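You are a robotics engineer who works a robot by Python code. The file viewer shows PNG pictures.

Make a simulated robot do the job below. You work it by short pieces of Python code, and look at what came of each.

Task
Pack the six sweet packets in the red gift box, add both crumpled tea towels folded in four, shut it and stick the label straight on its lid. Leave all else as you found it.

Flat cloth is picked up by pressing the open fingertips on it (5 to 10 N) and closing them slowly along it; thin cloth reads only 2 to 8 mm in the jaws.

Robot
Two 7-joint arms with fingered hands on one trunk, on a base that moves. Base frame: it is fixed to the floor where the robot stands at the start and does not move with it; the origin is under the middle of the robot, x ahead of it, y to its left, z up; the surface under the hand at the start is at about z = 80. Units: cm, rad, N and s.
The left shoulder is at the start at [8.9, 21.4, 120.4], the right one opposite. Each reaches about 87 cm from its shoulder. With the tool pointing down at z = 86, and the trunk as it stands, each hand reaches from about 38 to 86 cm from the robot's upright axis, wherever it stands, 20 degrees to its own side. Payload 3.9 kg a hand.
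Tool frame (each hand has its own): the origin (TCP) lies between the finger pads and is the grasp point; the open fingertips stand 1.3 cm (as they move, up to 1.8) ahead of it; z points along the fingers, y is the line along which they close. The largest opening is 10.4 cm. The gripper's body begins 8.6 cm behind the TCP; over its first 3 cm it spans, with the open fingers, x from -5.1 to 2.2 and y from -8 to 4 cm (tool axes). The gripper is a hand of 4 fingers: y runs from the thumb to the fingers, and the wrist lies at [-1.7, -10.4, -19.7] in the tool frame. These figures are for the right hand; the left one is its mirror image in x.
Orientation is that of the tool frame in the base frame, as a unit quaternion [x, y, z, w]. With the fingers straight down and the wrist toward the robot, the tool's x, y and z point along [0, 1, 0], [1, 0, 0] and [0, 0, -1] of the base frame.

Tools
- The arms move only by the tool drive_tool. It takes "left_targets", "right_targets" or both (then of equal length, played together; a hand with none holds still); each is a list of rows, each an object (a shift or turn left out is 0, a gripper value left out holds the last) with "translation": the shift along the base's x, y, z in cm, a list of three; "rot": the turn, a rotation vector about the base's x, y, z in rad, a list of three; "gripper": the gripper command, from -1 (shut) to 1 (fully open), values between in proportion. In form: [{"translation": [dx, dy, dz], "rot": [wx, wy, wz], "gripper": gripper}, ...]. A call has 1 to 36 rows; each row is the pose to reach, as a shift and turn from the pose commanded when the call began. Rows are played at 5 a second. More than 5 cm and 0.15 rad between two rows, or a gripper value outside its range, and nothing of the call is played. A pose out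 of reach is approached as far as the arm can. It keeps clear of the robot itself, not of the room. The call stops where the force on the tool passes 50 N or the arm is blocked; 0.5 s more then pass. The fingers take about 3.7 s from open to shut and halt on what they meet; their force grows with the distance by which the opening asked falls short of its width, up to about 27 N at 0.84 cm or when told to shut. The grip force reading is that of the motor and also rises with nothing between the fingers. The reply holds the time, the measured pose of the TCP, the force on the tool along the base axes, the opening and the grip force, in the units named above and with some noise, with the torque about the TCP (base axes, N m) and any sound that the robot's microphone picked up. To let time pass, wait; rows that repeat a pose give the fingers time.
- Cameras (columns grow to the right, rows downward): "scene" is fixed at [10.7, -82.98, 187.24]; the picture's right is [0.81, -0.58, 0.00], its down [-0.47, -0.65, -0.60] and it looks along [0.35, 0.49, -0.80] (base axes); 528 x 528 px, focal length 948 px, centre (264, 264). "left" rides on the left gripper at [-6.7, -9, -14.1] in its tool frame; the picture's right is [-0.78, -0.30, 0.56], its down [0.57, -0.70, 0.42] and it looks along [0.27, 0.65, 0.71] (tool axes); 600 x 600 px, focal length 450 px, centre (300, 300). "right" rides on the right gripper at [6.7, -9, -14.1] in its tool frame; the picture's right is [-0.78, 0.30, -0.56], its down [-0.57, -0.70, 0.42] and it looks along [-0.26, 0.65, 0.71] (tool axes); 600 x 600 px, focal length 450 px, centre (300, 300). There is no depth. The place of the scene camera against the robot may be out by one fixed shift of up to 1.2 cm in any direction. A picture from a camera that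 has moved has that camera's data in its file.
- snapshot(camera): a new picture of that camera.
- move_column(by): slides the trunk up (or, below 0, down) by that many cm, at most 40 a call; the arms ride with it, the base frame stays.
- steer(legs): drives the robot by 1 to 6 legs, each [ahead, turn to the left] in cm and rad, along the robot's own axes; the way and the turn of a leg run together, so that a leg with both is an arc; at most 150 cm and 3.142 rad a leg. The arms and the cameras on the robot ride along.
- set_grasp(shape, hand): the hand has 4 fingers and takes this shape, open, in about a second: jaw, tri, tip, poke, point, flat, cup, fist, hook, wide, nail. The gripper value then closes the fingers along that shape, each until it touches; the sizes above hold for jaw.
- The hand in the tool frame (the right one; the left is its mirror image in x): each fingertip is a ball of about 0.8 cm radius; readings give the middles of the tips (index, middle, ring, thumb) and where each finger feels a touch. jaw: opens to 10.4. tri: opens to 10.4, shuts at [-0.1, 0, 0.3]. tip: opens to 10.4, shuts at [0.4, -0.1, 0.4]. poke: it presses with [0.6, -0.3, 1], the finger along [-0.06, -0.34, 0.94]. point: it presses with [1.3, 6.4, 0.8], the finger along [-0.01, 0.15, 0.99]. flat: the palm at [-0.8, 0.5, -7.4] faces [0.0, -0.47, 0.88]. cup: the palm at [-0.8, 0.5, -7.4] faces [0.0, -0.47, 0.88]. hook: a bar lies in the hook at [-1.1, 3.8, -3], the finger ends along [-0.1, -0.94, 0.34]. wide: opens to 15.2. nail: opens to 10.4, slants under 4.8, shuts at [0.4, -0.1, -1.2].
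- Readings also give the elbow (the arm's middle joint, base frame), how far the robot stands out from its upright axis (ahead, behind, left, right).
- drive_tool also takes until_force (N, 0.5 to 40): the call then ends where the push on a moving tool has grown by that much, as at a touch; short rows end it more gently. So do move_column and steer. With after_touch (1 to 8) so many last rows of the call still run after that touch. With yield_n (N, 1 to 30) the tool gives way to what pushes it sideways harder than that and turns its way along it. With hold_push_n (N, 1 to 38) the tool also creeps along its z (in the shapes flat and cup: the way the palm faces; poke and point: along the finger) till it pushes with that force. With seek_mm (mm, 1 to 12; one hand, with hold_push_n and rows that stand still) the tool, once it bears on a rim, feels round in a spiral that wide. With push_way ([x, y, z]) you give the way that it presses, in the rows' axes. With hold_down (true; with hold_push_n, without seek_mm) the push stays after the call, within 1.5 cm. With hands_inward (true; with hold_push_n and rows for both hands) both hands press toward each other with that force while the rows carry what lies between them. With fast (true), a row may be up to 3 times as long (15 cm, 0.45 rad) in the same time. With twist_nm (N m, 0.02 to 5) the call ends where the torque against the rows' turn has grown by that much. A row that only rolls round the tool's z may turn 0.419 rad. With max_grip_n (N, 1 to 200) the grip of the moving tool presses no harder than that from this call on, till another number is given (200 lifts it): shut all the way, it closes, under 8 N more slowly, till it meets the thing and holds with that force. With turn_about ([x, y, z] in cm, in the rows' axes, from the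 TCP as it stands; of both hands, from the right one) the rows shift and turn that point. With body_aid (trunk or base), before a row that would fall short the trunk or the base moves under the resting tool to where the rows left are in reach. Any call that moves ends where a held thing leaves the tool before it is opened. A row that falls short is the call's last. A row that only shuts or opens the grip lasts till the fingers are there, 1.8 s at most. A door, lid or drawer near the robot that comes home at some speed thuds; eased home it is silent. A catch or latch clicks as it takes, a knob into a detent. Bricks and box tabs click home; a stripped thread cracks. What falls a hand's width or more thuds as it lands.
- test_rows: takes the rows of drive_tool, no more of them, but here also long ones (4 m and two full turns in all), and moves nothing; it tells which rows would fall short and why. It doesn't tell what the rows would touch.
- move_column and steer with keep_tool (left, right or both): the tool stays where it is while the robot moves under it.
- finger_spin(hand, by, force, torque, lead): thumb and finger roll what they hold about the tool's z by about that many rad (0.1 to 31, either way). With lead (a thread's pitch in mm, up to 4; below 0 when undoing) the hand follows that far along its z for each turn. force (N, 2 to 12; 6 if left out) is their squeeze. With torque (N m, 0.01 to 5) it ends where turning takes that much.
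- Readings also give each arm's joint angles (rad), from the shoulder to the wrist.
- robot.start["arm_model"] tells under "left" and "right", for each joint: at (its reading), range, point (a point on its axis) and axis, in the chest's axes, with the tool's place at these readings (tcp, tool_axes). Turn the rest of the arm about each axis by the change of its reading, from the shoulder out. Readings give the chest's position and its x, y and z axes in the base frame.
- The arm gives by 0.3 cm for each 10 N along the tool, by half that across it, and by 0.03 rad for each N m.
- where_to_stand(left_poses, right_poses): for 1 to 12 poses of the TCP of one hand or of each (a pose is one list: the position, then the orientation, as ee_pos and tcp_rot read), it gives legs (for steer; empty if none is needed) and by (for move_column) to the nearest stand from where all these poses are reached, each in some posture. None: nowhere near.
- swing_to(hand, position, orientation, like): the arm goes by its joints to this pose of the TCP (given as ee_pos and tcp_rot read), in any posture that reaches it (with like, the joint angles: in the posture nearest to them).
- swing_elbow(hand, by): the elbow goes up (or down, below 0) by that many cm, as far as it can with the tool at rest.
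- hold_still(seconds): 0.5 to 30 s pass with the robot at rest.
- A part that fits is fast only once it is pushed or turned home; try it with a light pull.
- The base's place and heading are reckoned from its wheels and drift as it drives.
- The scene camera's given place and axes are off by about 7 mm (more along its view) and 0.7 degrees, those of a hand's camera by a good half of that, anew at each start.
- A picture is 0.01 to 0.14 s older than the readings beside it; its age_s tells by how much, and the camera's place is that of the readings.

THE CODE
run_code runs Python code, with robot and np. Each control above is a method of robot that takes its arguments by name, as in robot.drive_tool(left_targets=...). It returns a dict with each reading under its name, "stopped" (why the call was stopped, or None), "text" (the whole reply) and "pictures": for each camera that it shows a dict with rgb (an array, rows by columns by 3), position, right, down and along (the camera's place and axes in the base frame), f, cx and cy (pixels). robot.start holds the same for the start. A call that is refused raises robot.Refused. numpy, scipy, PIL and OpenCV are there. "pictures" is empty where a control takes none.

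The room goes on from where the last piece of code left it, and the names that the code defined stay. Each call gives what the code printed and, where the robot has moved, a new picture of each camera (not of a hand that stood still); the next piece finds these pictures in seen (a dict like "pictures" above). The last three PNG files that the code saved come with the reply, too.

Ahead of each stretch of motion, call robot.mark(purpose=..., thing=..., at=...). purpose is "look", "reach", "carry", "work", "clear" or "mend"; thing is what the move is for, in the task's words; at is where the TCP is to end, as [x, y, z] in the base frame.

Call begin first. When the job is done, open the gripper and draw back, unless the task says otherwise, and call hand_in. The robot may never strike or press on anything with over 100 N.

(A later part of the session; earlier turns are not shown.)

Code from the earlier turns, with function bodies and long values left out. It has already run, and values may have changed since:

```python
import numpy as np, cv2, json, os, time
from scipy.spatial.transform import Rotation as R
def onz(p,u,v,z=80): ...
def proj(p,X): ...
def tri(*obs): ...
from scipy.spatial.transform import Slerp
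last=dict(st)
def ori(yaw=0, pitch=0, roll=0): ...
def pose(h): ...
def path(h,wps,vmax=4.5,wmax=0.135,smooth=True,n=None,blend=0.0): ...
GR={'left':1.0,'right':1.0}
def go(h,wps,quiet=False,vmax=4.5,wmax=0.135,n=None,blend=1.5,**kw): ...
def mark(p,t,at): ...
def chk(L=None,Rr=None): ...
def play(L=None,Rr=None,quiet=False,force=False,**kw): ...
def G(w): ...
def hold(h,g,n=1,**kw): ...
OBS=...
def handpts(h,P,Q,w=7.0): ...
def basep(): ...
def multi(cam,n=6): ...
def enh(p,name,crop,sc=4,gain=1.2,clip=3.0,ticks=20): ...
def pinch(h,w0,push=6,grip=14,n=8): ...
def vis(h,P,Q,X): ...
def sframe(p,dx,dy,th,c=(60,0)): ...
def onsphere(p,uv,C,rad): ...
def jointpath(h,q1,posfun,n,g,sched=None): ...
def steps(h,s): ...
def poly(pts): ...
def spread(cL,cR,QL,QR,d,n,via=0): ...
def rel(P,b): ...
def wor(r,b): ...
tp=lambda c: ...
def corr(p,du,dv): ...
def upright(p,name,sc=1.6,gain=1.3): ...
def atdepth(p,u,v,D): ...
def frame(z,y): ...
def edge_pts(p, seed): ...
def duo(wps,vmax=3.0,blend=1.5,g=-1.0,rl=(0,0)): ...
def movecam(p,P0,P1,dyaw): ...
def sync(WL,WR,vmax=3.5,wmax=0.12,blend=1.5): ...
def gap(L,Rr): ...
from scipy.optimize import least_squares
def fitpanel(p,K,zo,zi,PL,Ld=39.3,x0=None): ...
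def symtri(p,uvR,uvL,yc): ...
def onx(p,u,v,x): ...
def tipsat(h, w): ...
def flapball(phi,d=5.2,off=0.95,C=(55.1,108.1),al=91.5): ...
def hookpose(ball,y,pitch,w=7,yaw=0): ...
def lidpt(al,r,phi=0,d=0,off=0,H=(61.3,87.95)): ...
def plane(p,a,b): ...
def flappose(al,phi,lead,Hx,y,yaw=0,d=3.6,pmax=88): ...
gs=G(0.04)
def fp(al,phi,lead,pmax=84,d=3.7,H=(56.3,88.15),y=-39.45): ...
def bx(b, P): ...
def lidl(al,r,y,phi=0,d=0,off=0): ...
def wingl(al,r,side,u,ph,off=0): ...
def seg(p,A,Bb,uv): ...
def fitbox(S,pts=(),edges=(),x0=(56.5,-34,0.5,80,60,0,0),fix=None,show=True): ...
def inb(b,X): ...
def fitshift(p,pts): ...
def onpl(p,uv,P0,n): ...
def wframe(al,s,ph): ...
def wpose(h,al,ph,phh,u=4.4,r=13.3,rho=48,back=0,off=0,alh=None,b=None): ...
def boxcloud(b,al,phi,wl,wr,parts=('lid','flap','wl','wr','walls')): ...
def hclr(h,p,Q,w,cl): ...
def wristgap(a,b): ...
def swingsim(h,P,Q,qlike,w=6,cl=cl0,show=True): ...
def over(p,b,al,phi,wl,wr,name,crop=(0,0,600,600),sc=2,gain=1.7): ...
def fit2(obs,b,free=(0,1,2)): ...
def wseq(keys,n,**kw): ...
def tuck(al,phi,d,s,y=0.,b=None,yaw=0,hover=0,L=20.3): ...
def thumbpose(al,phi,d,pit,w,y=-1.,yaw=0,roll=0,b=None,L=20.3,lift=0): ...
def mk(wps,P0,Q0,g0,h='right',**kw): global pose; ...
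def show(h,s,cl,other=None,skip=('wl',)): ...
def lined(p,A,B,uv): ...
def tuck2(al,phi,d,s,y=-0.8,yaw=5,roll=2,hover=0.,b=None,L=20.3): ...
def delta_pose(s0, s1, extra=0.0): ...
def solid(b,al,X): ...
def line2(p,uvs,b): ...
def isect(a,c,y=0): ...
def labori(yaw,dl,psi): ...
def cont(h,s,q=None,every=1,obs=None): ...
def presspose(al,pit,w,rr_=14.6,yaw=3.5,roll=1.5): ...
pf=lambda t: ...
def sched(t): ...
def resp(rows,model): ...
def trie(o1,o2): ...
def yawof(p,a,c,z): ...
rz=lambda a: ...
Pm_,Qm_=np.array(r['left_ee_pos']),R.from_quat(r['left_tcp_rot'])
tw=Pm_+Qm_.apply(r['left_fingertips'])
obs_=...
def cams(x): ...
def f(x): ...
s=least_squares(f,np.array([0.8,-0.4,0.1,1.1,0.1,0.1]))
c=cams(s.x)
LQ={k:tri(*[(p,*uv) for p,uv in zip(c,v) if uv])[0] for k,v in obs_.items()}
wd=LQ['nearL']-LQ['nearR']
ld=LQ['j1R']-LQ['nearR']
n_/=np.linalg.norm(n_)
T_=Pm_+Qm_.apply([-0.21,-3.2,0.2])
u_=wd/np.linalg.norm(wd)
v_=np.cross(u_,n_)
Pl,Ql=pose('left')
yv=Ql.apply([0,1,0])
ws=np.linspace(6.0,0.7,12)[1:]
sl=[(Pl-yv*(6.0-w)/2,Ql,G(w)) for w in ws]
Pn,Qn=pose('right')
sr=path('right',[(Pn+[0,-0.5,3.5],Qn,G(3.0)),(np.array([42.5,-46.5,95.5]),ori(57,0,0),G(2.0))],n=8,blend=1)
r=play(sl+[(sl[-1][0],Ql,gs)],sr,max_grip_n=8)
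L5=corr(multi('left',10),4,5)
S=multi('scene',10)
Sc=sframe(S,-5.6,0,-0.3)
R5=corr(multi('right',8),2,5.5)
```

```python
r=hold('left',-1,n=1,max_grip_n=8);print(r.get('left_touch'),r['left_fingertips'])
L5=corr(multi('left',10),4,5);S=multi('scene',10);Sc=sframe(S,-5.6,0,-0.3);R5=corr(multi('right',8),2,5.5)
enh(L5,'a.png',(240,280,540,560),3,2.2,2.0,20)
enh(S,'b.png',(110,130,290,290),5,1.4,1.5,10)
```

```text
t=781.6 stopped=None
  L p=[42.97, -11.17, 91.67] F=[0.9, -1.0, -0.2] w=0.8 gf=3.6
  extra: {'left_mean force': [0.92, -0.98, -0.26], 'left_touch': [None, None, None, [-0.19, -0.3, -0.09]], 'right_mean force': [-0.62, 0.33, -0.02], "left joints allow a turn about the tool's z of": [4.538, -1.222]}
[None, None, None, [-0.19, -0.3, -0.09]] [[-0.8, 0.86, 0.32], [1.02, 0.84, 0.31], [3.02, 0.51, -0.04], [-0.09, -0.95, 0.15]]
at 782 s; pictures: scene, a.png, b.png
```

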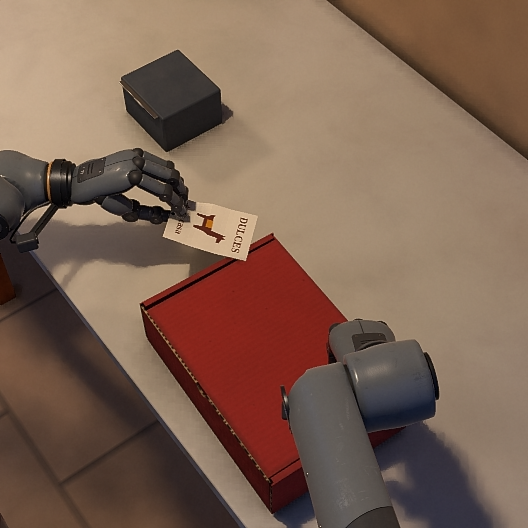

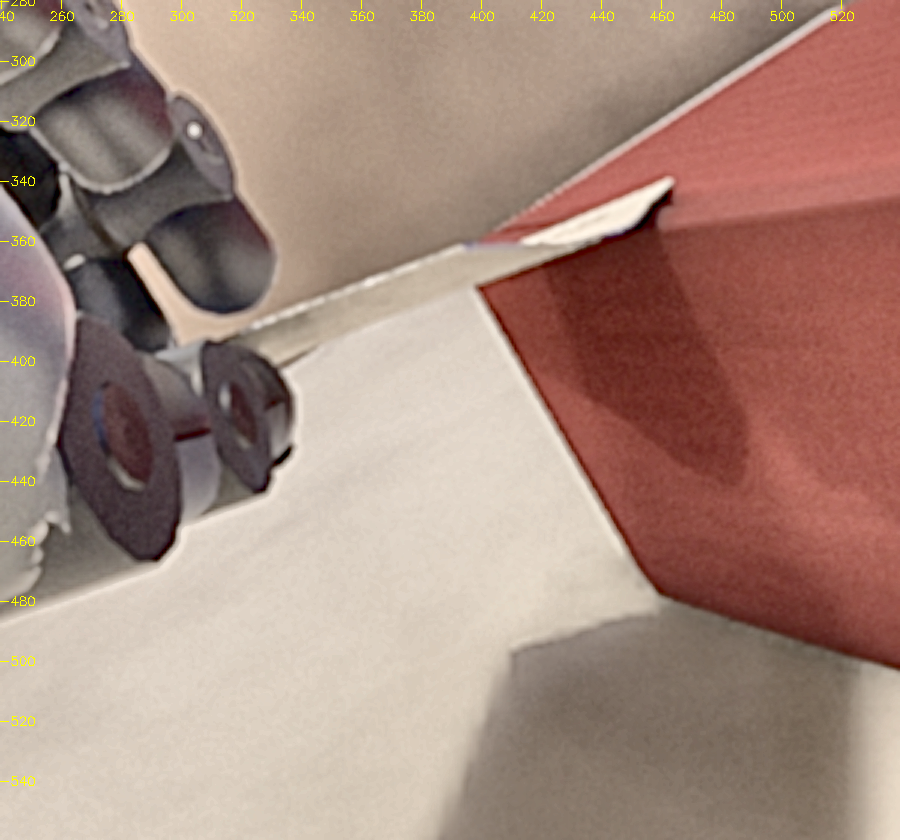

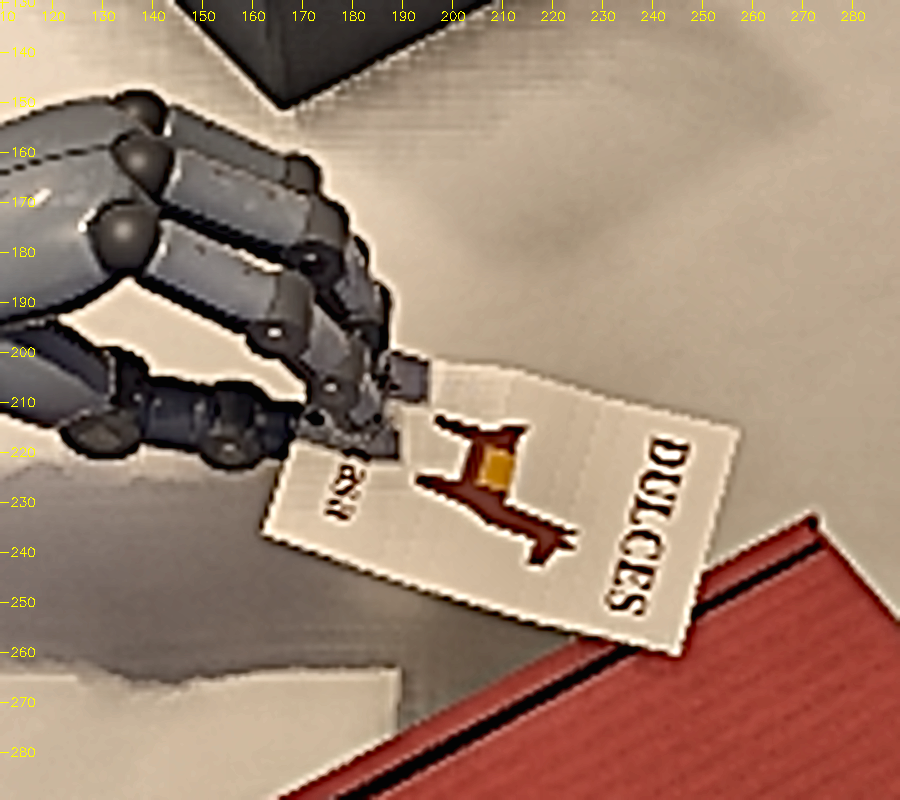

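```python
r=hold('left',-1,n=7);print(r.get('left_touch'),r['left_fingertips'])
L5=corr(multi('left',10),4,5)
enh(L5,'a.png',(240,280,540,560),3,2.2,2.0,20)
```

```text
t=783.4 stopped=None
  L p=[42.97, -11.17, 91.67] F=[0.9, -0.9, -0.4] w=0.42 gf=4.9
  extra: {'left_mean force': [0.91, -0.96, -0.26], 'left_touch': [[-0.68, -0.05, 0.28], [0.94, 0.05, 0.32], None, [0.04, -0.12, 0.02]], 'right_mean force': [-0.62, 0.32, -0.01], "left joints allow a turn about the tool's z of": [4.538, -1.222]}
[[-0.68, -0.05, 0.28], [0.94, 0.05, 0.32], None, [0.04, -0.12, 0.02]] [[-0.68, 0.7, 0.34], [1.11, 0.59, 0.25], [3.03, 0.39, -0.05], [-0.09, -0.74, 0.02]]
at 783 s; pictures: scene, left, a.png
```

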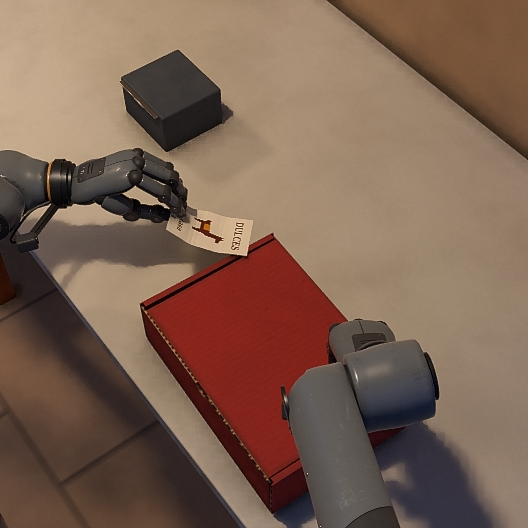

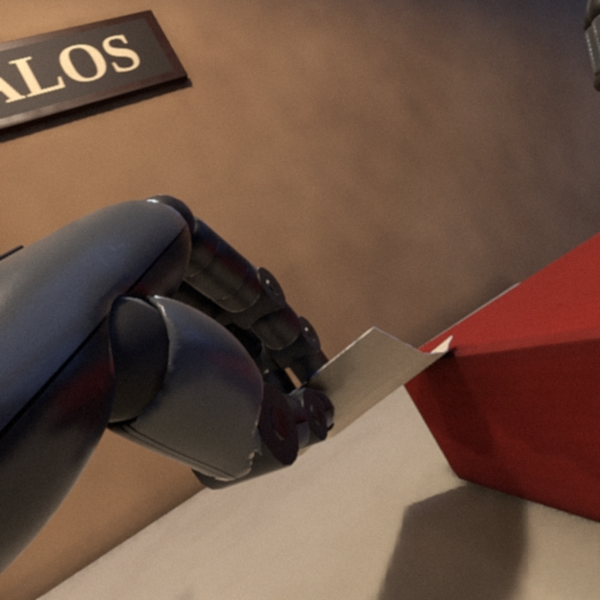

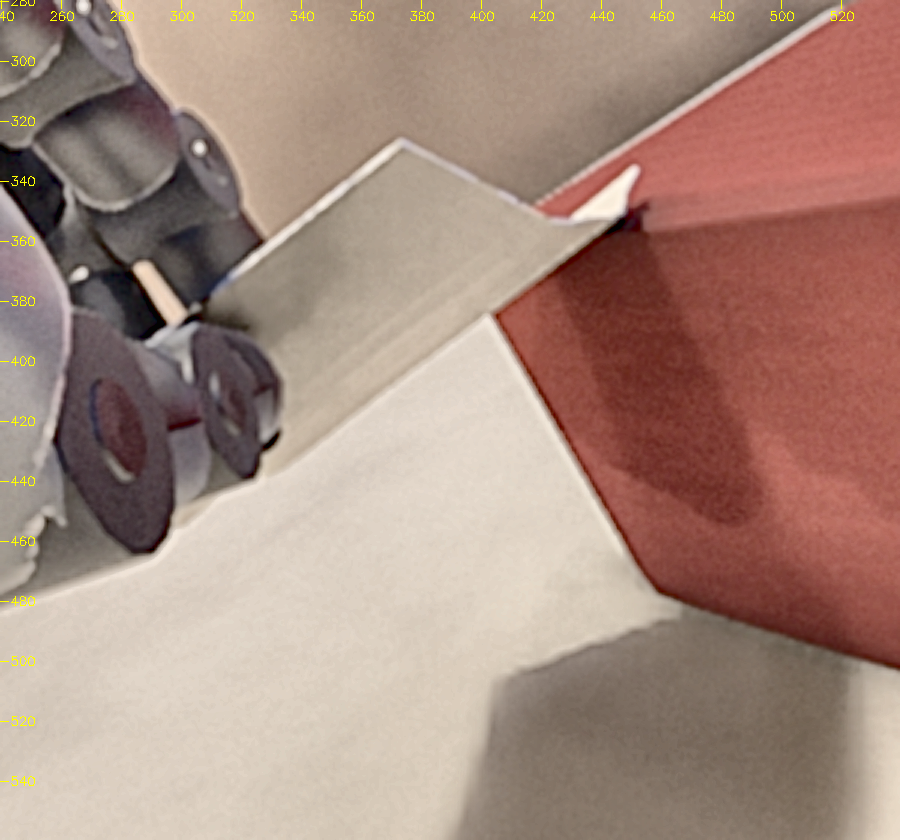

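```python
S=multi('scene',10);Sc=sframe(S,-5.6,0,-0.3)
enh(S,'a.png',(125,190,430,525),3,1.6,2.0,20)
fx=fitbox(S,dict(BL=(273,233),BR=(413,394),FL=(140.5,304),FR=(271,481.5),FRb=(271,511)),[],(52,-34,-2,0,95,86,86))
Pl,Ql=pose('left');print(Ql.apply([0,0,1]).round(2))
Pc=np.array([41.3,-35.0,99.0])
for ang in (47,):
    Qc=rz(ang)*Ql;slp=Slerp([0,1],R.concatenate([Ql,Qc]))
    sl=path('left',[(Pl+[1.5,-1.0,3.5],Ql),(np.array([48,-18,99.5]),slp(0.3)),(np.array([46,-29,99.5]),slp(0.75)),(Pc,Qc)],vmax=3.0,blend=1.5)
    q=cont('left',sl+[(np.array([38,-35,93.]),Qc,gs),(np.array([37.8,-35,91.]),Qc,gs),(np.array([35,-35,91.5]),Qc,gs)],every=1,obs={'t':OBS['table'],'b':([31,-50,80],[53,-19,88.3])})
    print(chk(L=sl)[0])
```

```text
Hx,Hy,yaw,alpha,phi,wl,wr [ 51.8 -33.5  -1.7   0.   95.   86.   86. ] res [-0.1  0.1  0.4 -0.6  0.  -0.6 -0.7  0.3  0.4  0.6]
[ 0.61 -0.52 -0.6 ]
   [ 43.6 -11.6  93. ] 1 [ 1.29  1.71 -2.14  2.24  1.53  0.88 -0.16] [  8.  14. 124.] [12.1]
   [ 44.7 -12.9  95. ] 1 [ 1.34  1.72 -2.11  2.29  1.63  0.82 -0.2 ] [  8.  14. 125.] [14.1]
   [ 45.9 -14.6  96.8] 1 [ 1.39  1.72 -2.05  2.36  1.9   0.8  -0.4 ] [  9.  14. 125.] [14.6]
   [ 46.8 -16.6  98.2] 1 [ 1.45  1.67 -2.01  2.4   2.18  0.84 -0.6 ] [ 10.  13. 126.] [13.2]
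   [ 47.3 -19.   99. ] 1 [ 1.5   1.58 -1.97  2.44  2.43  0.96 -0.76] [ 13.  12. 126.] [11.8]
   [ 47.3 -21.5  99.4] 1 [ 1.52  1.46 -1.92  2.45  2.62  1.13 -0.89] [ 16.  11. 125.] [10.7]
   [ 46.9 -24.2  99.5] 1 [ 1.52  1.31 -1.86  2.45  2.77  1.34 -0.97] [ 20.   8. 125.] [10.3]
   [ 46.2 -26.9  99.5] 0 [ 1.52  1.31 -1.86  2.45  2.77  1.34 -0.97]  [10.3]
   [ 45.1 -29.4  99.4] 1 [ 1.21  1.03 -1.48  2.41  2.84  1.67 -1.27] [ 24.   5. 116.] [10.4]
   [ 43.8 -31.8  99.3] 1 [ 1.19  0.87 -1.45  2.36  2.84  1.85 -1.33] [ 26.   1. 114.] [10.6]
   [ 42.1 -34.   99.1] 1 [ 1.12  0.72 -1.39  2.32  2.77  1.99 -1.44] [ 27.  -2. 111.] [10.9]
   [ 41.3 -35.   99. ] 1 [ 0.95  0.64 -1.29  2.32  2.6   1.99 -1.6 ] [ 25.  -3. 106.] [11.1]
   [ 38. -35.  93.] 1 [ 0.79  0.59 -1.41  2.28  2.38  1.99 -1.57] [ 22.  -3. 101.] [8.3]
   [ 37.8 -35.   91. ] 1 [ 0.77  0.58 -1.44  2.24  2.35  1.98 -1.54] [ 21.  -3. 100.] [7.3]
   [ 35.  -35.   91.5] 1 [ 0.67  0.57 -1.44  2.31  2.22  1.99 -1.62] [19. -3. 98.] [10.]
True
at 783 s; pictures: scene, a.png
```

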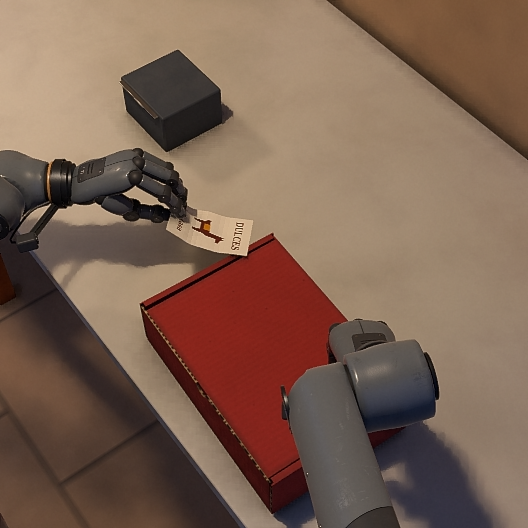

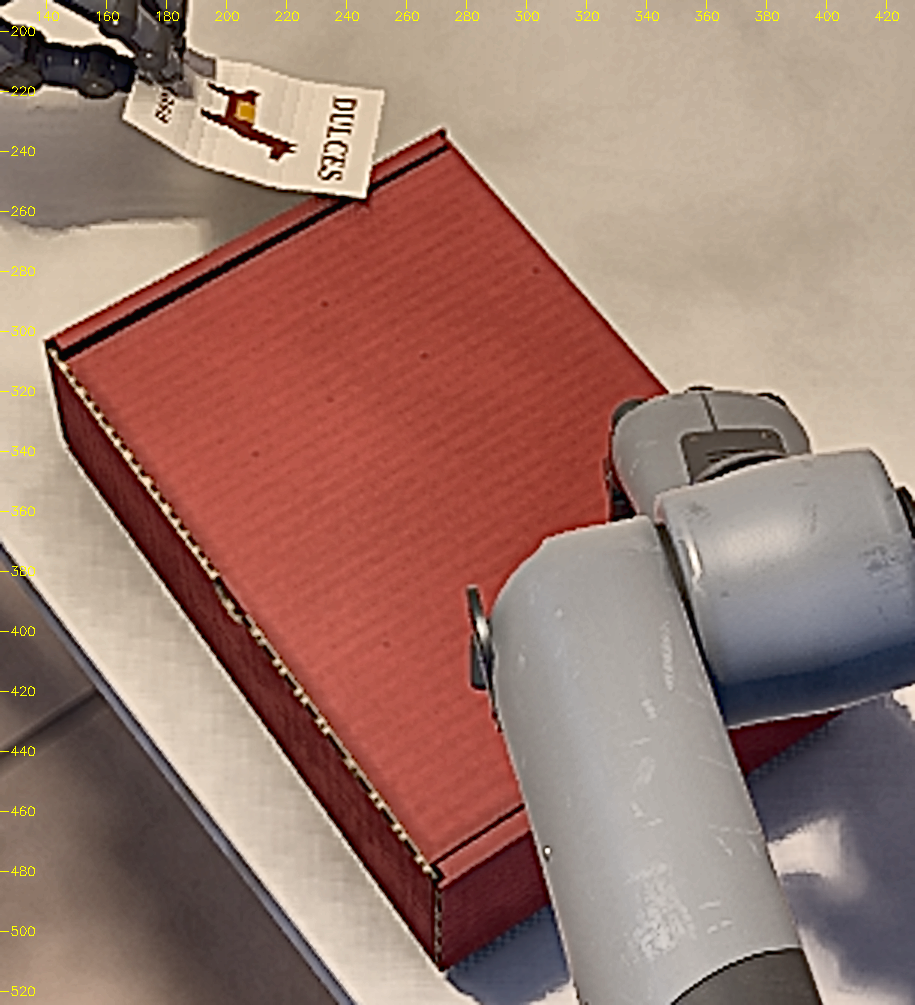

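```python
Qc=rz(44)*Ql;slp=Slerp([0,1],R.concatenate([Ql,Qc]));Pc=np.array([42.0,-34.3,99.0])
sl=path('left',[(Pl+[1.3,-1.6,4.0],Ql),(np.array([47.5,-16.5,100.]),slp(0.2)),(np.array([46.5,-28,99.8]),slp(0.7)),(Pc,Qc)],vmax=2.6,blend=1.0)
print(len(sl),gap(sl,[(*pose('right'),GR['right'])]*len(sl)).min())
mark('mend','label: carry it back over the lid',Pc)
r=play(sl,None);print(r['left_joint angles'],r['left_elbow'],r.get('left_touch'),r['left_fingertips'])
L5=corr(multi('left',10),4,5);S=multi('scene',10);Sc=sframe(S,-5.6,0,-0.3);R5=corr(multi('right',8),2,5.5)
enh(R5,'a.png',(120,0,360,330),3,1.5,1.5,20)
enh(L5,'b.png',(220,300,520,600),3,2.2,2.0,20)
enh(S,'c.png',(240,250,350,350),9,1.4,1.5,10)
```

```text
13 5.35990555307343
t=786.5 stopped=None
  L p=[41.94, -34.32, 98.97] F=[1.0, -1.1, -0.3] w=0.0 gf=8.0
  extra: {'left_touch': [[-0.65, 0.03, 0.33], [0.91, 0.05, 0.26], None, [0.01, -0.11, 0.33]], "left joints allow a turn about the tool's z of": [0.698, -1.222]}
[1.056, 0.719, -1.36, 2.332, 2.704, 1.958, -1.494] [25.71, -1.5, 109.09] [[-0.65, 0.03, 0.33], [0.91, 0.05, 0.26], None, [0.01, -0.11, 0.33]] [[-0.73, 0.5, 0.44], [1.03, 0.49, 0.29], [2.95, -0.01, -0.02], [-0.05, -0.71, 0.19]]
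at 786 s; pictures: scene, left, a.png, b.png, c.png
```

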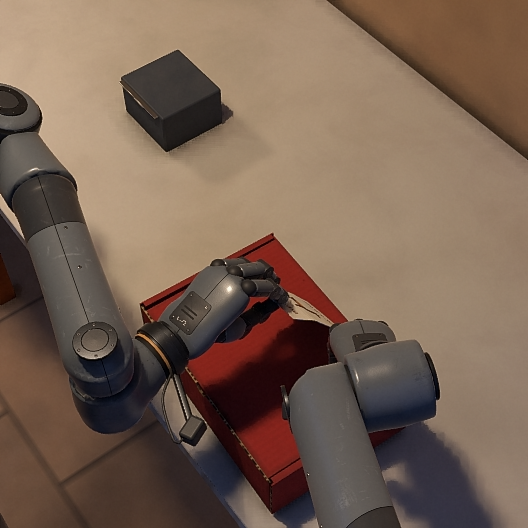

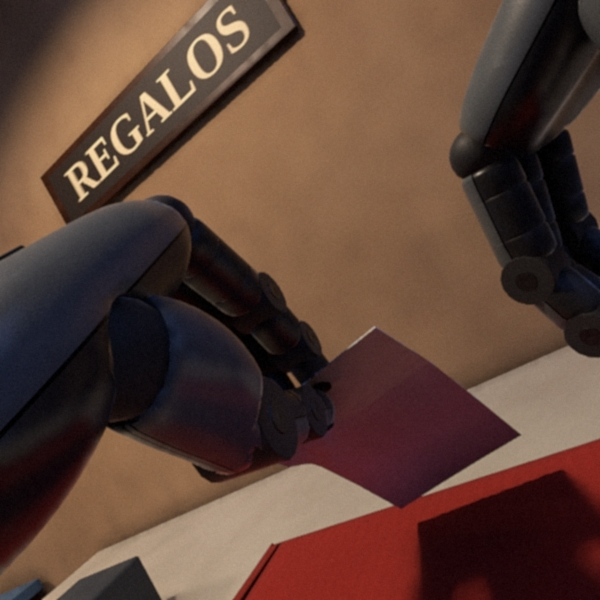

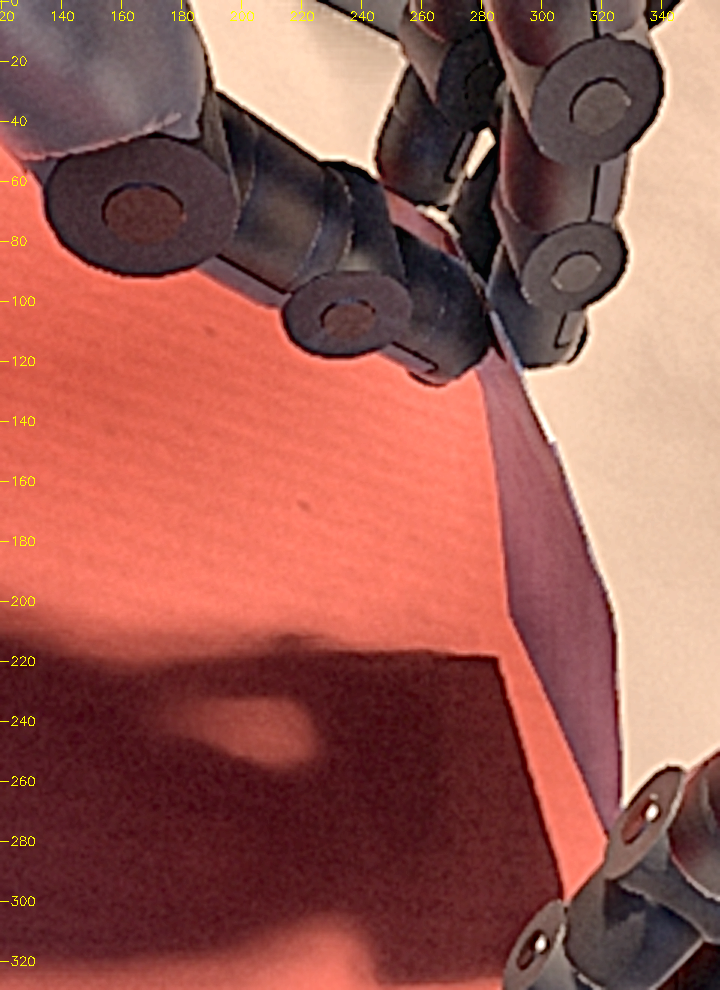

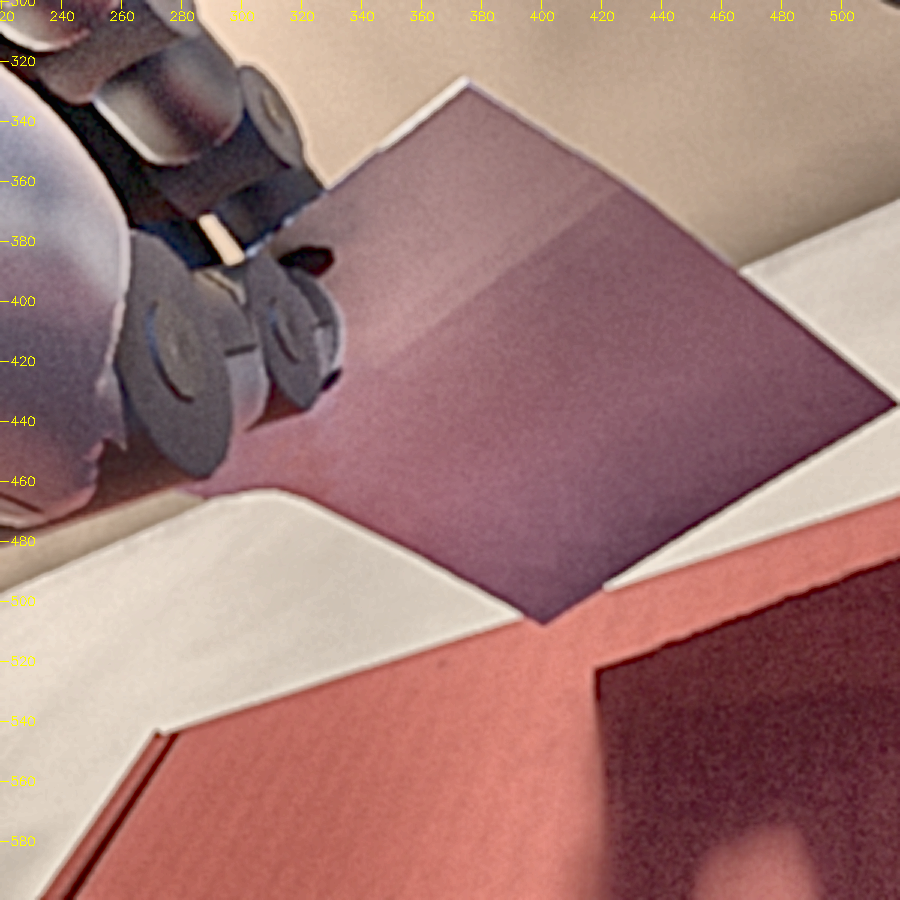

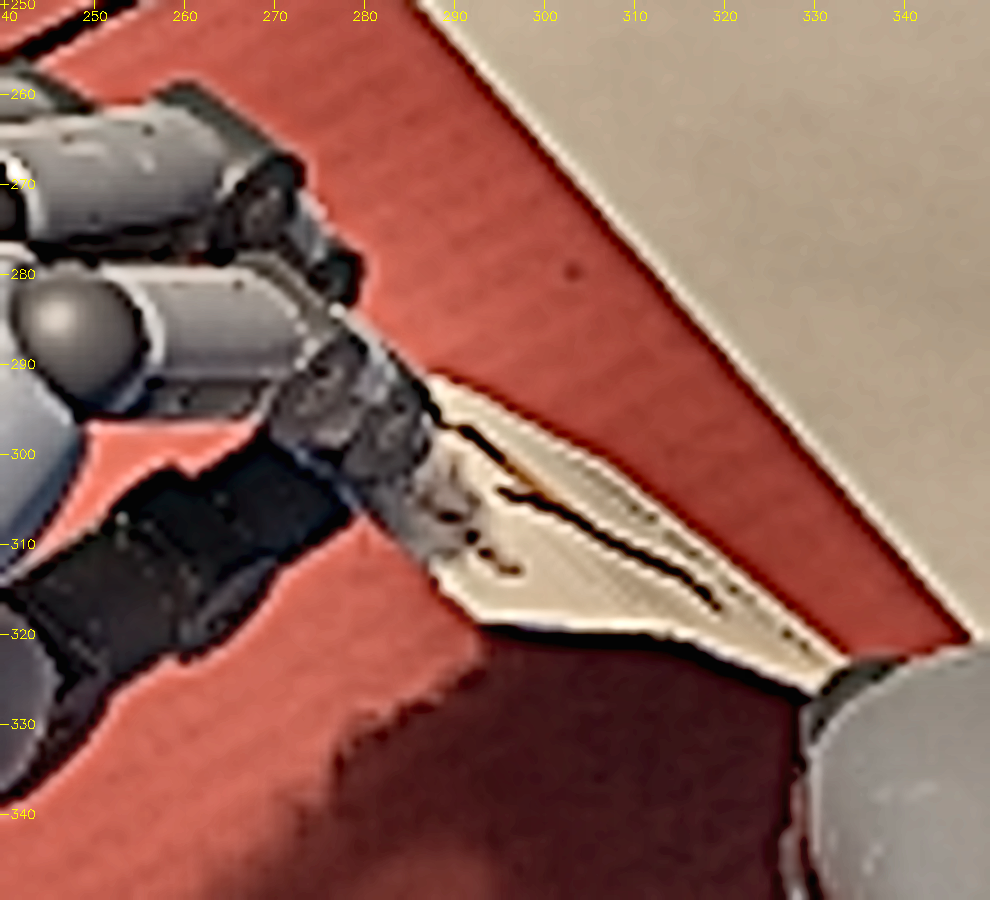

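```python
Pm_,Qm_=np.array(last['left_ee_pos']),R.from_quat(last['left_tcp_rot'])
def labpts(x,W=7.7,Ls=3.87):
    # x: near-edge centre(3), yaw, roll, three droop angles (deg)
    Rr_=R.from_euler('ZX',[x[3],x[4]],degrees=True);c=np.array(x[:3]);o={}
    for i in range(4):
        o['R%d'%i]=c-Rr_.apply([0,W/2,0]);o['L%d'%i]=c+Rr_.apply([0,W/2,0]);o['C%d'%i]=c
        if i<3: a=np.radians(x[5+i]);c=c+Ls*Rr_.apply([np.cos(a),0,-np.sin(a)])
    return o
def fitlab(pts,lines,x0,extra=None,show=True):
    def cams(x): return dict(L=L5,S=dict(Sc,position=np.array(Sc['position'])+x[8:11]),R=dict(R5,position=np.array(R5['position'])+x[11:14]))
    pri=np.array([0.8,-0.5,0.1,1.1,0.0,0.4])
    def f(x):
        c=cams(x);o=labpts(x);e=[]
        for cm,k,uv in pts: e+=list((proj(c[cm],o[k])-uv)*(1 if cm=='S' else 0.45))
        for cm,k1,k2,uv in lines: e.append(lined(c[cm],o[k1],o[k2],uv)*(1 if cm=='S' else 0.45))
        if extra: e+=extra(x,o,c)
        return np.r_[e,2.0*(x[8:]-pri)]
    s=least_squares(f,np.r_[x0,pri]);x=s.x
    if show: print('c0',x[:3].round(2),'yaw %.1f roll %.1f droop'%(x[3],x[4]),x[5:8].round(0),'cam',x[8:].round(2),'res',np.abs(s.fun).max().round(1),s.fun[:-6].round(1))
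    return x,cams(x)
def pinchc(x,o,c):
    T_=Pm_+Qm_.apply([0,-0.05,0.3]);n=np.cross(o['C1']-o['C0'],o['L0']-o['R0']);n/=np.linalg.norm(n);return [8*((T_-o['C0'])@n)]
pts=[('L','R0',(375,326)),('S','R0',(292.5,319)),('R','R0',(305,146)),('L','L3',(401,508)),('S','L3',(307,301)),('R','L3',(289.5,204)),('L','R3',(519,435)),('L','R1',(428,361)),('S','R1',(314.5,321)),('R','R1',(324,200))]
lines=[('L','R0','L0',(302,384)),('S','R0','L0',(279,305)),('S','R3','L3',(333,322.5)),('R','R3','L3',(321,276)),('L','R1','L1',(350,418)),('R','R0','L0',(284,103))]
xl,cm=fitlab(pts,lines,[41.5,-34.3,99,-10,-10,40,50,50],pinchc)
o=labpts(xl);print({k:v.round(1) for k,v in o.items() if k[0]!='C'})
T_=Pm_+Qm_.apply([0,-0.05,0.3]);print('depth',((T_-o['C0'])@(o['C1']-o['C0'])/3.87).round(2),'across',((T_-o['C0'])@(o['L0']-o['R0'])/7.7).round(2))
print('hinge yaw R',yawof(R5,(293,112),(325,272),88.0),'S',yawof(Sc,(286,250),(347.5,320),88.1))
```

```text
c0 [ 41.87 -34.51  99.29] yaw 2.4 roll -10.6 droop [41. 66. 41.] cam [ 0.81 -0.65  0.06  0.76 -0.38  0.78] res 2.1 [-0.4 -0.4  0.6 -0.1 -1.1 -1.7 -0.7  1.1 -0.3 -0.4  0.9 -0.   0.4  0.1  0.2 -0.2  0.5 -0.5  0.6  2.1  0.4  1.3  0.  -0.4  0.6  0.2 -1.5]
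{'R0': array([ 42. , -38.3, 100. ]), 'L0': array([ 41.7, -30.7,  98.6]), 'R1': array([ 45. , -38.6,  97.5]), 'L1': array([ 44.6, -31.1,  96.1]), 'R2': array([ 46.6, -39.2,  94. ]), 'L2': array([ 46.3, -31.7,  92.6]), 'R3': array([ 49.5, -39.6,  91.5]), 'L3': array([ 49.2, -32. ,  90.1])}
depth 0.54 across 0.28
hinge yaw R (-1.4, array([ 51.73, -19.88,  88.  ]), array([ 51.35, -35.84,  88.  ])) S (-1.6, array([ 51.98, -22.25,  88.1 ]), array([ 51.6 , -35.65,  88.1 ]))
at 786 s; pictures: none, as the robot has not moved
```

```python
Pl,Ql=pose('left')
dR=R.from_euler('ZX',[-1.6,0],degrees=True)*R.from_euler('ZX',[xl[3],xl[4]],degrees=True).inv()
Qs=dR*Ql;far=dR.apply(o['C3']-Pm_);j1=dR.apply(o['C1']-Pm_);print(far.round(2),j1.round(2),Qs.apply([0,0,1]).round(2))
tgt=np.array([48.25,-34.0,88.7])
Ph=tgt+[0,0,1.3]-far;ax=rz(-1.6).apply([1,0,0]);Pend=tgt-ax*7.7+[0,0,0.25]-j1;print(Ph.round(2),Pend.round(2))
sl=path('left',[(Ph,Qs)],wmax=0.07)
s2=mk([(Ph-[0,0,1.3],Qs),(Pend+[0.8,0,3],Qs),(Pend,Qs)],Ph,Qs,-1,h='left',vmax=1.5)
cont('left',sl+s2+[(Pend+[-2.5,0,0.6],Qs,-1)],every=2,obs={'t':OBS['table'],'b':([31,-50,80],[53,-19,88.7])});print(chk(L=sl+s2+[(Pend+[-2.5,0,0.6],Qs,-1)]))
print([round(float((solid((52.6,-34.15,-1.7,88.7),0,X)-rad).min()),1) for X,rad in [handpts('left',p,Q,0) for p,Q,g in s2]])
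```

```text
[ 7.33 -0.45 -8.35] [ 2.83 -0.32 -2.26] [ 0.81  0.11 -0.58]
[ 40.92 -33.55  98.35] [ 37.72 -33.46  91.21]
   [ 41.8 -34.2  98.9] 1 [ 1.06  0.73 -1.37  2.34  2.7   1.95 -1.52] [ 26.  -1. 109.] [10.4]
   [ 41.1 -33.7  98.4] 1 [ 1.1   0.76 -1.43  2.37  2.71  1.93 -1.59] [ 26.  -1. 111.] [10.4]
   [ 40.9 -33.6  97.6] 1 [ 1.1   0.76 -1.46  2.37  2.69  1.92 -1.6 ] [ 26.  -1. 110.] [9.7]
   [ 39.5 -33.5  95.4] 1 [ 1.07  0.73 -1.52  2.36  2.62  1.96 -1.58] [ 26.  -1. 109.] [8.6]
   [ 38.2 -33.5  93.1] 1 [ 1.03  0.7  -1.58  2.34  2.56  1.98 -1.55] [ 25.  -2. 108.] [7.9]
   [ 37.7 -33.5  91.2] 1 [ 1.01  0.68 -1.63  2.3   2.52  1.99 -1.53] [ 25.  -2. 107.] [7.3]
   [ 35.2 -33.5  91.8] 1 [ 0.88  0.68 -1.58  2.38  2.38  1.99 -1.64] [ 23.  -1. 104.] [9.7]
(True, 'every row is in reach\nleft fingertips at the last pose, as now bent (base frame): [[35.9, -34.1, 92.0], [35.8, -32.3, 92.1], [35.1, -30.6, 92.1], [35.0, -33.4, 91.2]]')
[7.1, 6.0, 4.9, 3.9, 2.6, 1.3, 0.7]
at 786 s; pictures: scene
```

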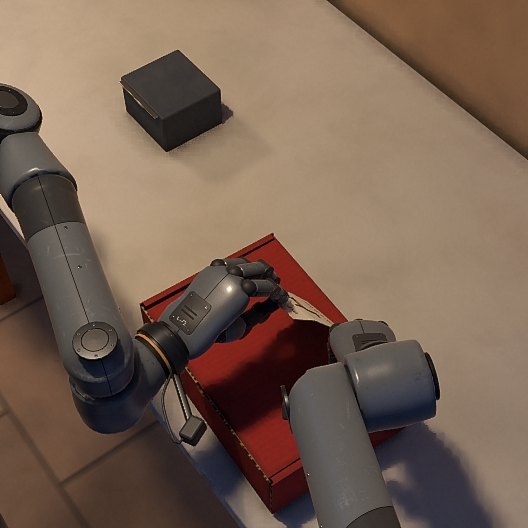

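```python
mark('carry','label',Pend)
r=play(sl,None);print(r['left_joint angles'],r.get('left_touch'))
L5=corr(multi('left',10),4,5);S=multi('scene',10);Sc=sframe(S,-5.6,0,-0.3);R5=corr(multi('right',8),2,5.5)
enh(R5,'a.png',(200,20,350,330),4,1.5,1.5,20)
enh(L5,'b.png',(260,300,600,600),3,2.2,2.0,20)
enh(S,'c.png',(240,250,350,350),9,1.4,1.5,10)
```

```text
t=787.6 stopped=None
  L p=[41.0, -33.57, 98.34] F=[1.0, -1.0, -0.2] w=0.0 gf=8.1
  extra: {'left_touch': [[-0.71, -0.02, 0.32], [0.91, -0.01, 0.29], None, [-0.05, -0.15, 0.36]], "left joints allow a turn about the tool's z of": [0.524, -1.396]}
[0.99, 0.773, -1.358, 2.393, 2.634, 1.873, -1.688] [[-0.71, -0.02, 0.32], [0.91, -0.01, 0.29], None, [-0.05, -0.15, 0.36]]
at 788 s; pictures: scene, left, a.png, b.png, c.png
```

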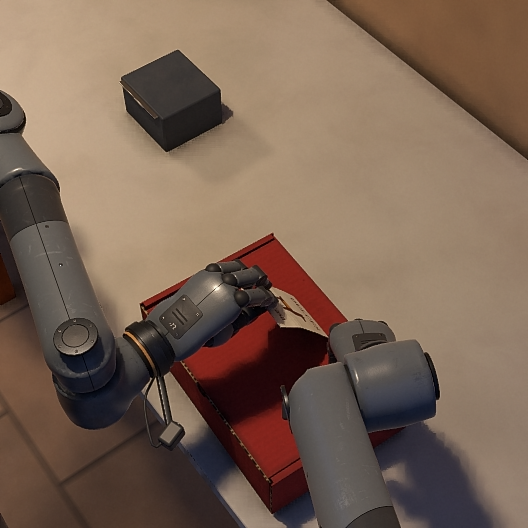

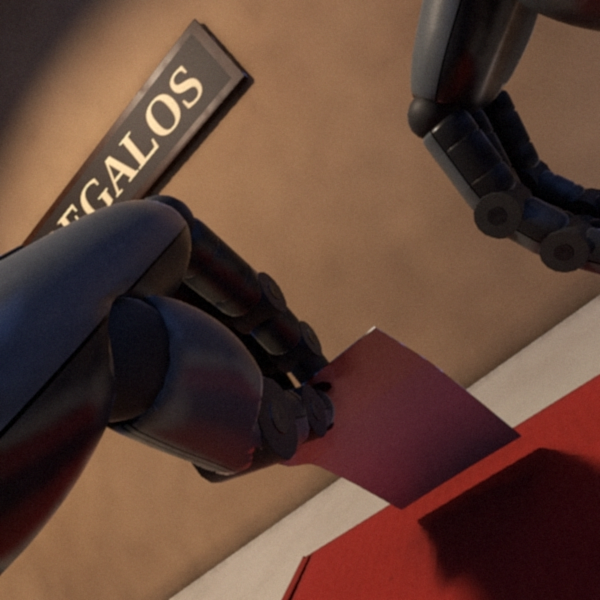

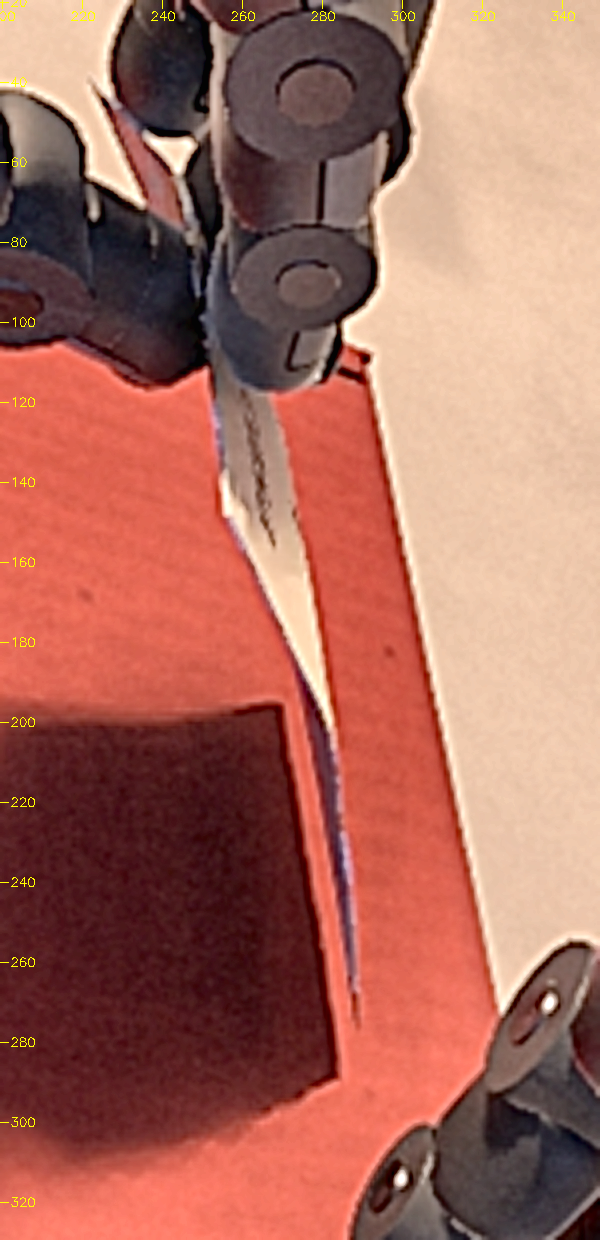

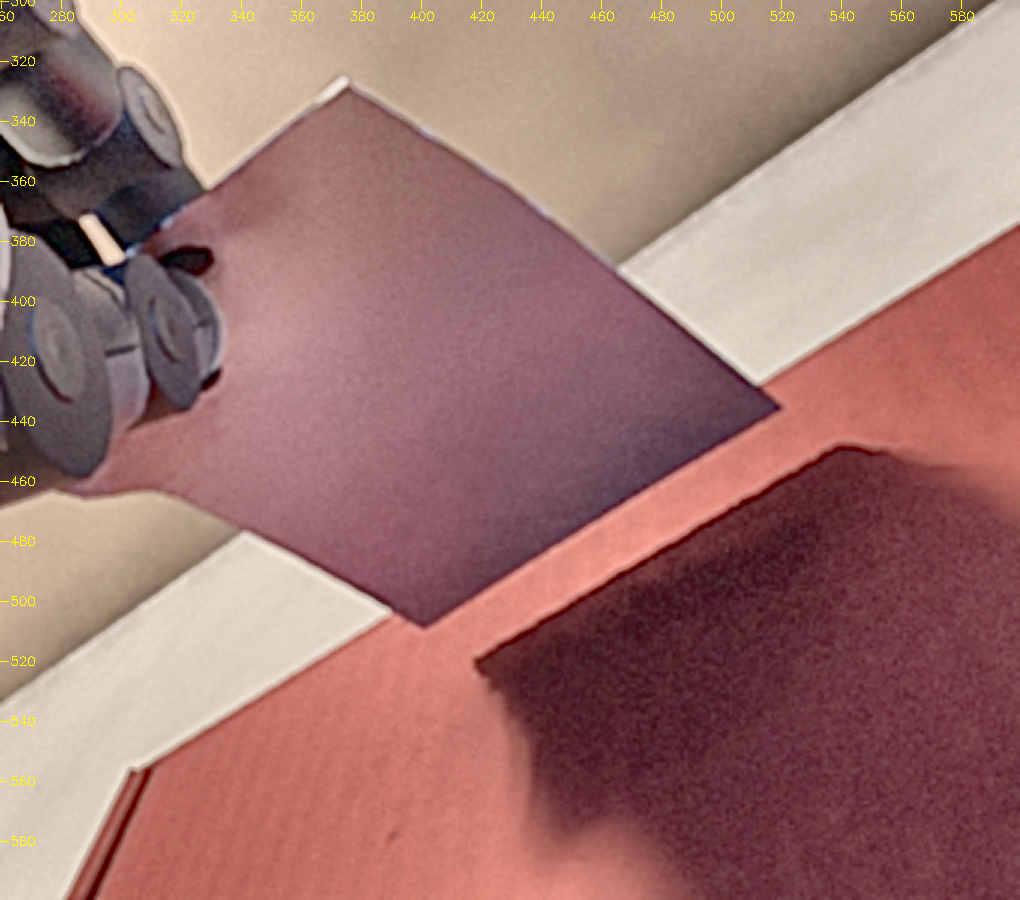

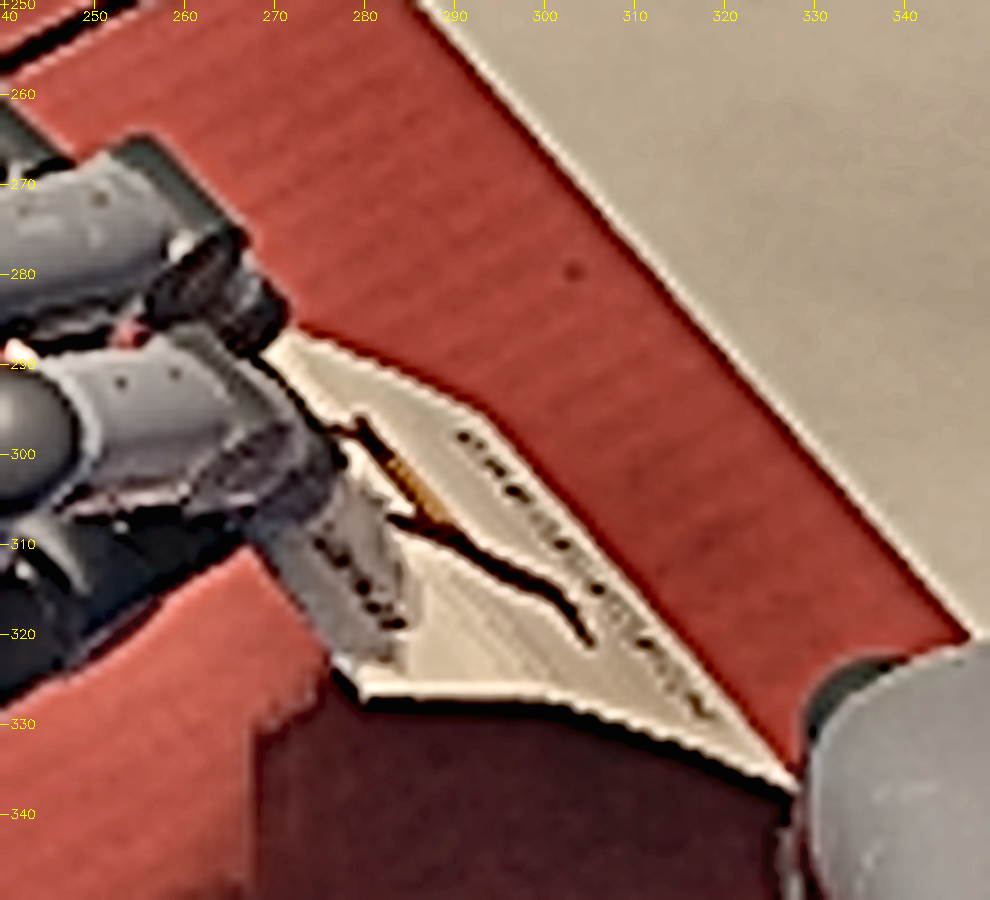

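```python
Pm_,Qm_=np.array(last['left_ee_pos']),R.from_quat(last['left_tcp_rot'])
print('R hinge',yawof(R5,(293,120),(324.3,272),88.0))
print('R shadow',yawof(R5,(270,195.5),(284.3,288.5),88.0))
print('S hinge',yawof(Sc,(286,250),(347.5,320),88.1))
print('S far',yawof(Sc,(293.5,295),(328,336),89.4))
pts=[('L','R0',(375,326)),('S','R0',(279.5,327.5)),('R','R0',(255,147)),('L','L3',(401.5,509)),('S','L3',(293,294.5)),('L','R3',(520,435.5)),('S','R3',(329.5,338)),('R','R3',(289,276)),('L','R1',(428,361)),('S','R1',(301.5,328)),('R','R1',(282,198)),('R','L0',(222,39))]
lines=[('L','R0','L0',(302,384)),('S','R0','L0',(267,311)),('R','R3','L3',(276,200)),('R','R1','L1',(271,130))]
xl,cm=fitlab(pts,lines,[41,-33.6,98.6,-2,0,40,50,50],pinchc);o=labpts(xl);print({k:v.round(1) for k,v in o.items() if k[0]=='C'})
print('lid: left cam corner',onz(L5,303,556,88.7).round(2),'scene in left frame',(bx(fx[:3],np.array([0.15,14.75,-0.25]))+xl[8:11]).round(2),'centre',(bx(fx[:3],np.array([-10.1,0,0.]))+xl[8:11]).round(2))
```

```text
R hinge (-0.9, array([ 51.52, -20.89,  88.  ]), array([ 51.28, -35.83,  88.  ]))
R shadow (-1.4, array([ 47.7 , -30.08,  88.  ]), array([ 47.52, -37.69,  88.  ]))
S hinge (-1.6, array([ 51.98, -22.25,  88.1 ]), array([ 51.6 , -35.65,  88.1 ]))
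S far (-2.0, array([ 47.85, -29.34,  89.4 ]), array([ 47.59, -36.7 ,  89.4 ]))
c0 [ 40.84 -33.78  98.51] yaw -0.5 roll -1.6 droop [39. 42. 66.] cam [ 0.88 -0.61  0.03  0.59 -0.83  1.43] res 3.8 [-0.1  0.1  0.6  0.  -1.9  0.6 -0.2  1.5 -0.5  1.4 -0.4 -1.1  0.8 -0.6  0.7  0.1 -0.5 -1.1 -0.  -1.3 -0.2  1.5  3.8 -2.6  1.9  1.1  0.2  1.8 -0.5]
{'C0': array([ 40.8, -33.8,  98.5]), 'C1': array([ 43.9, -33.9,  96.1]), 'C2': array([ 46.7, -34. ,  93.5]), 'C3': array([ 48.3, -34.1,  90. ])}
lid: left cam corner [ 54.35 -18.84  88.7 ] scene in left frame [ 53.24 -19.41  87.93] centre [ 42.55 -33.85  88.18]
at 788 s; pictures: none, as the robot has not moved
```

```python
Pl,Ql=pose('left');Qd=rz(0.4)*Ql
def pt(x,z): return np.array([x,Pl[1]-0.1+0.025*(41-x),z])
r=go('left',[(pt(40.95,97.0),Qd),(pt(39.0,94.75),Qd),(pt(38.25,92.75),Qd),(pt(37.9,91.3),Qd)],vmax=0.85,blend=0.3);print(r.get('left_touch'),r['left_joint angles'])
L5=corr(multi('left',8),4,5);R5=corr(multi('right',8),2,5.5);S=multi('scene',8);Sc=sframe(S,-5.6,0,-0.3)
enh(R5,'a.png',(0,60,340,400),3,1.3,1.0,20)
enh(S,'c.png',(220,270,360,380),7,1.5,1.0,10)
```

```text
t=790.2 stopped=None
  L p=[37.84, -33.59, 91.35] F=[0.5, -0.3, 1.1] w=0.0 gf=8.2
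  extra: {'left_touch': [[-0.67, -0.01, 0.3], [0.94, -0.13, 0.26], [2.8, -0.6, 0.03], [0.0, -0.1, 0.16]], "left joints allow a turn about the tool's z of": [0.873, -1.571]}
[[-0.67, -0.01, 0.3], [0.94, -0.13, 0.26], [2.8, -0.6, 0.03], [0.0, -0.1, 0.16]] [0.572, 0.695, -1.325, 2.339, 2.239, 1.714, -1.782]
at 790 s; pictures: scene, left, a.png, c.png
```

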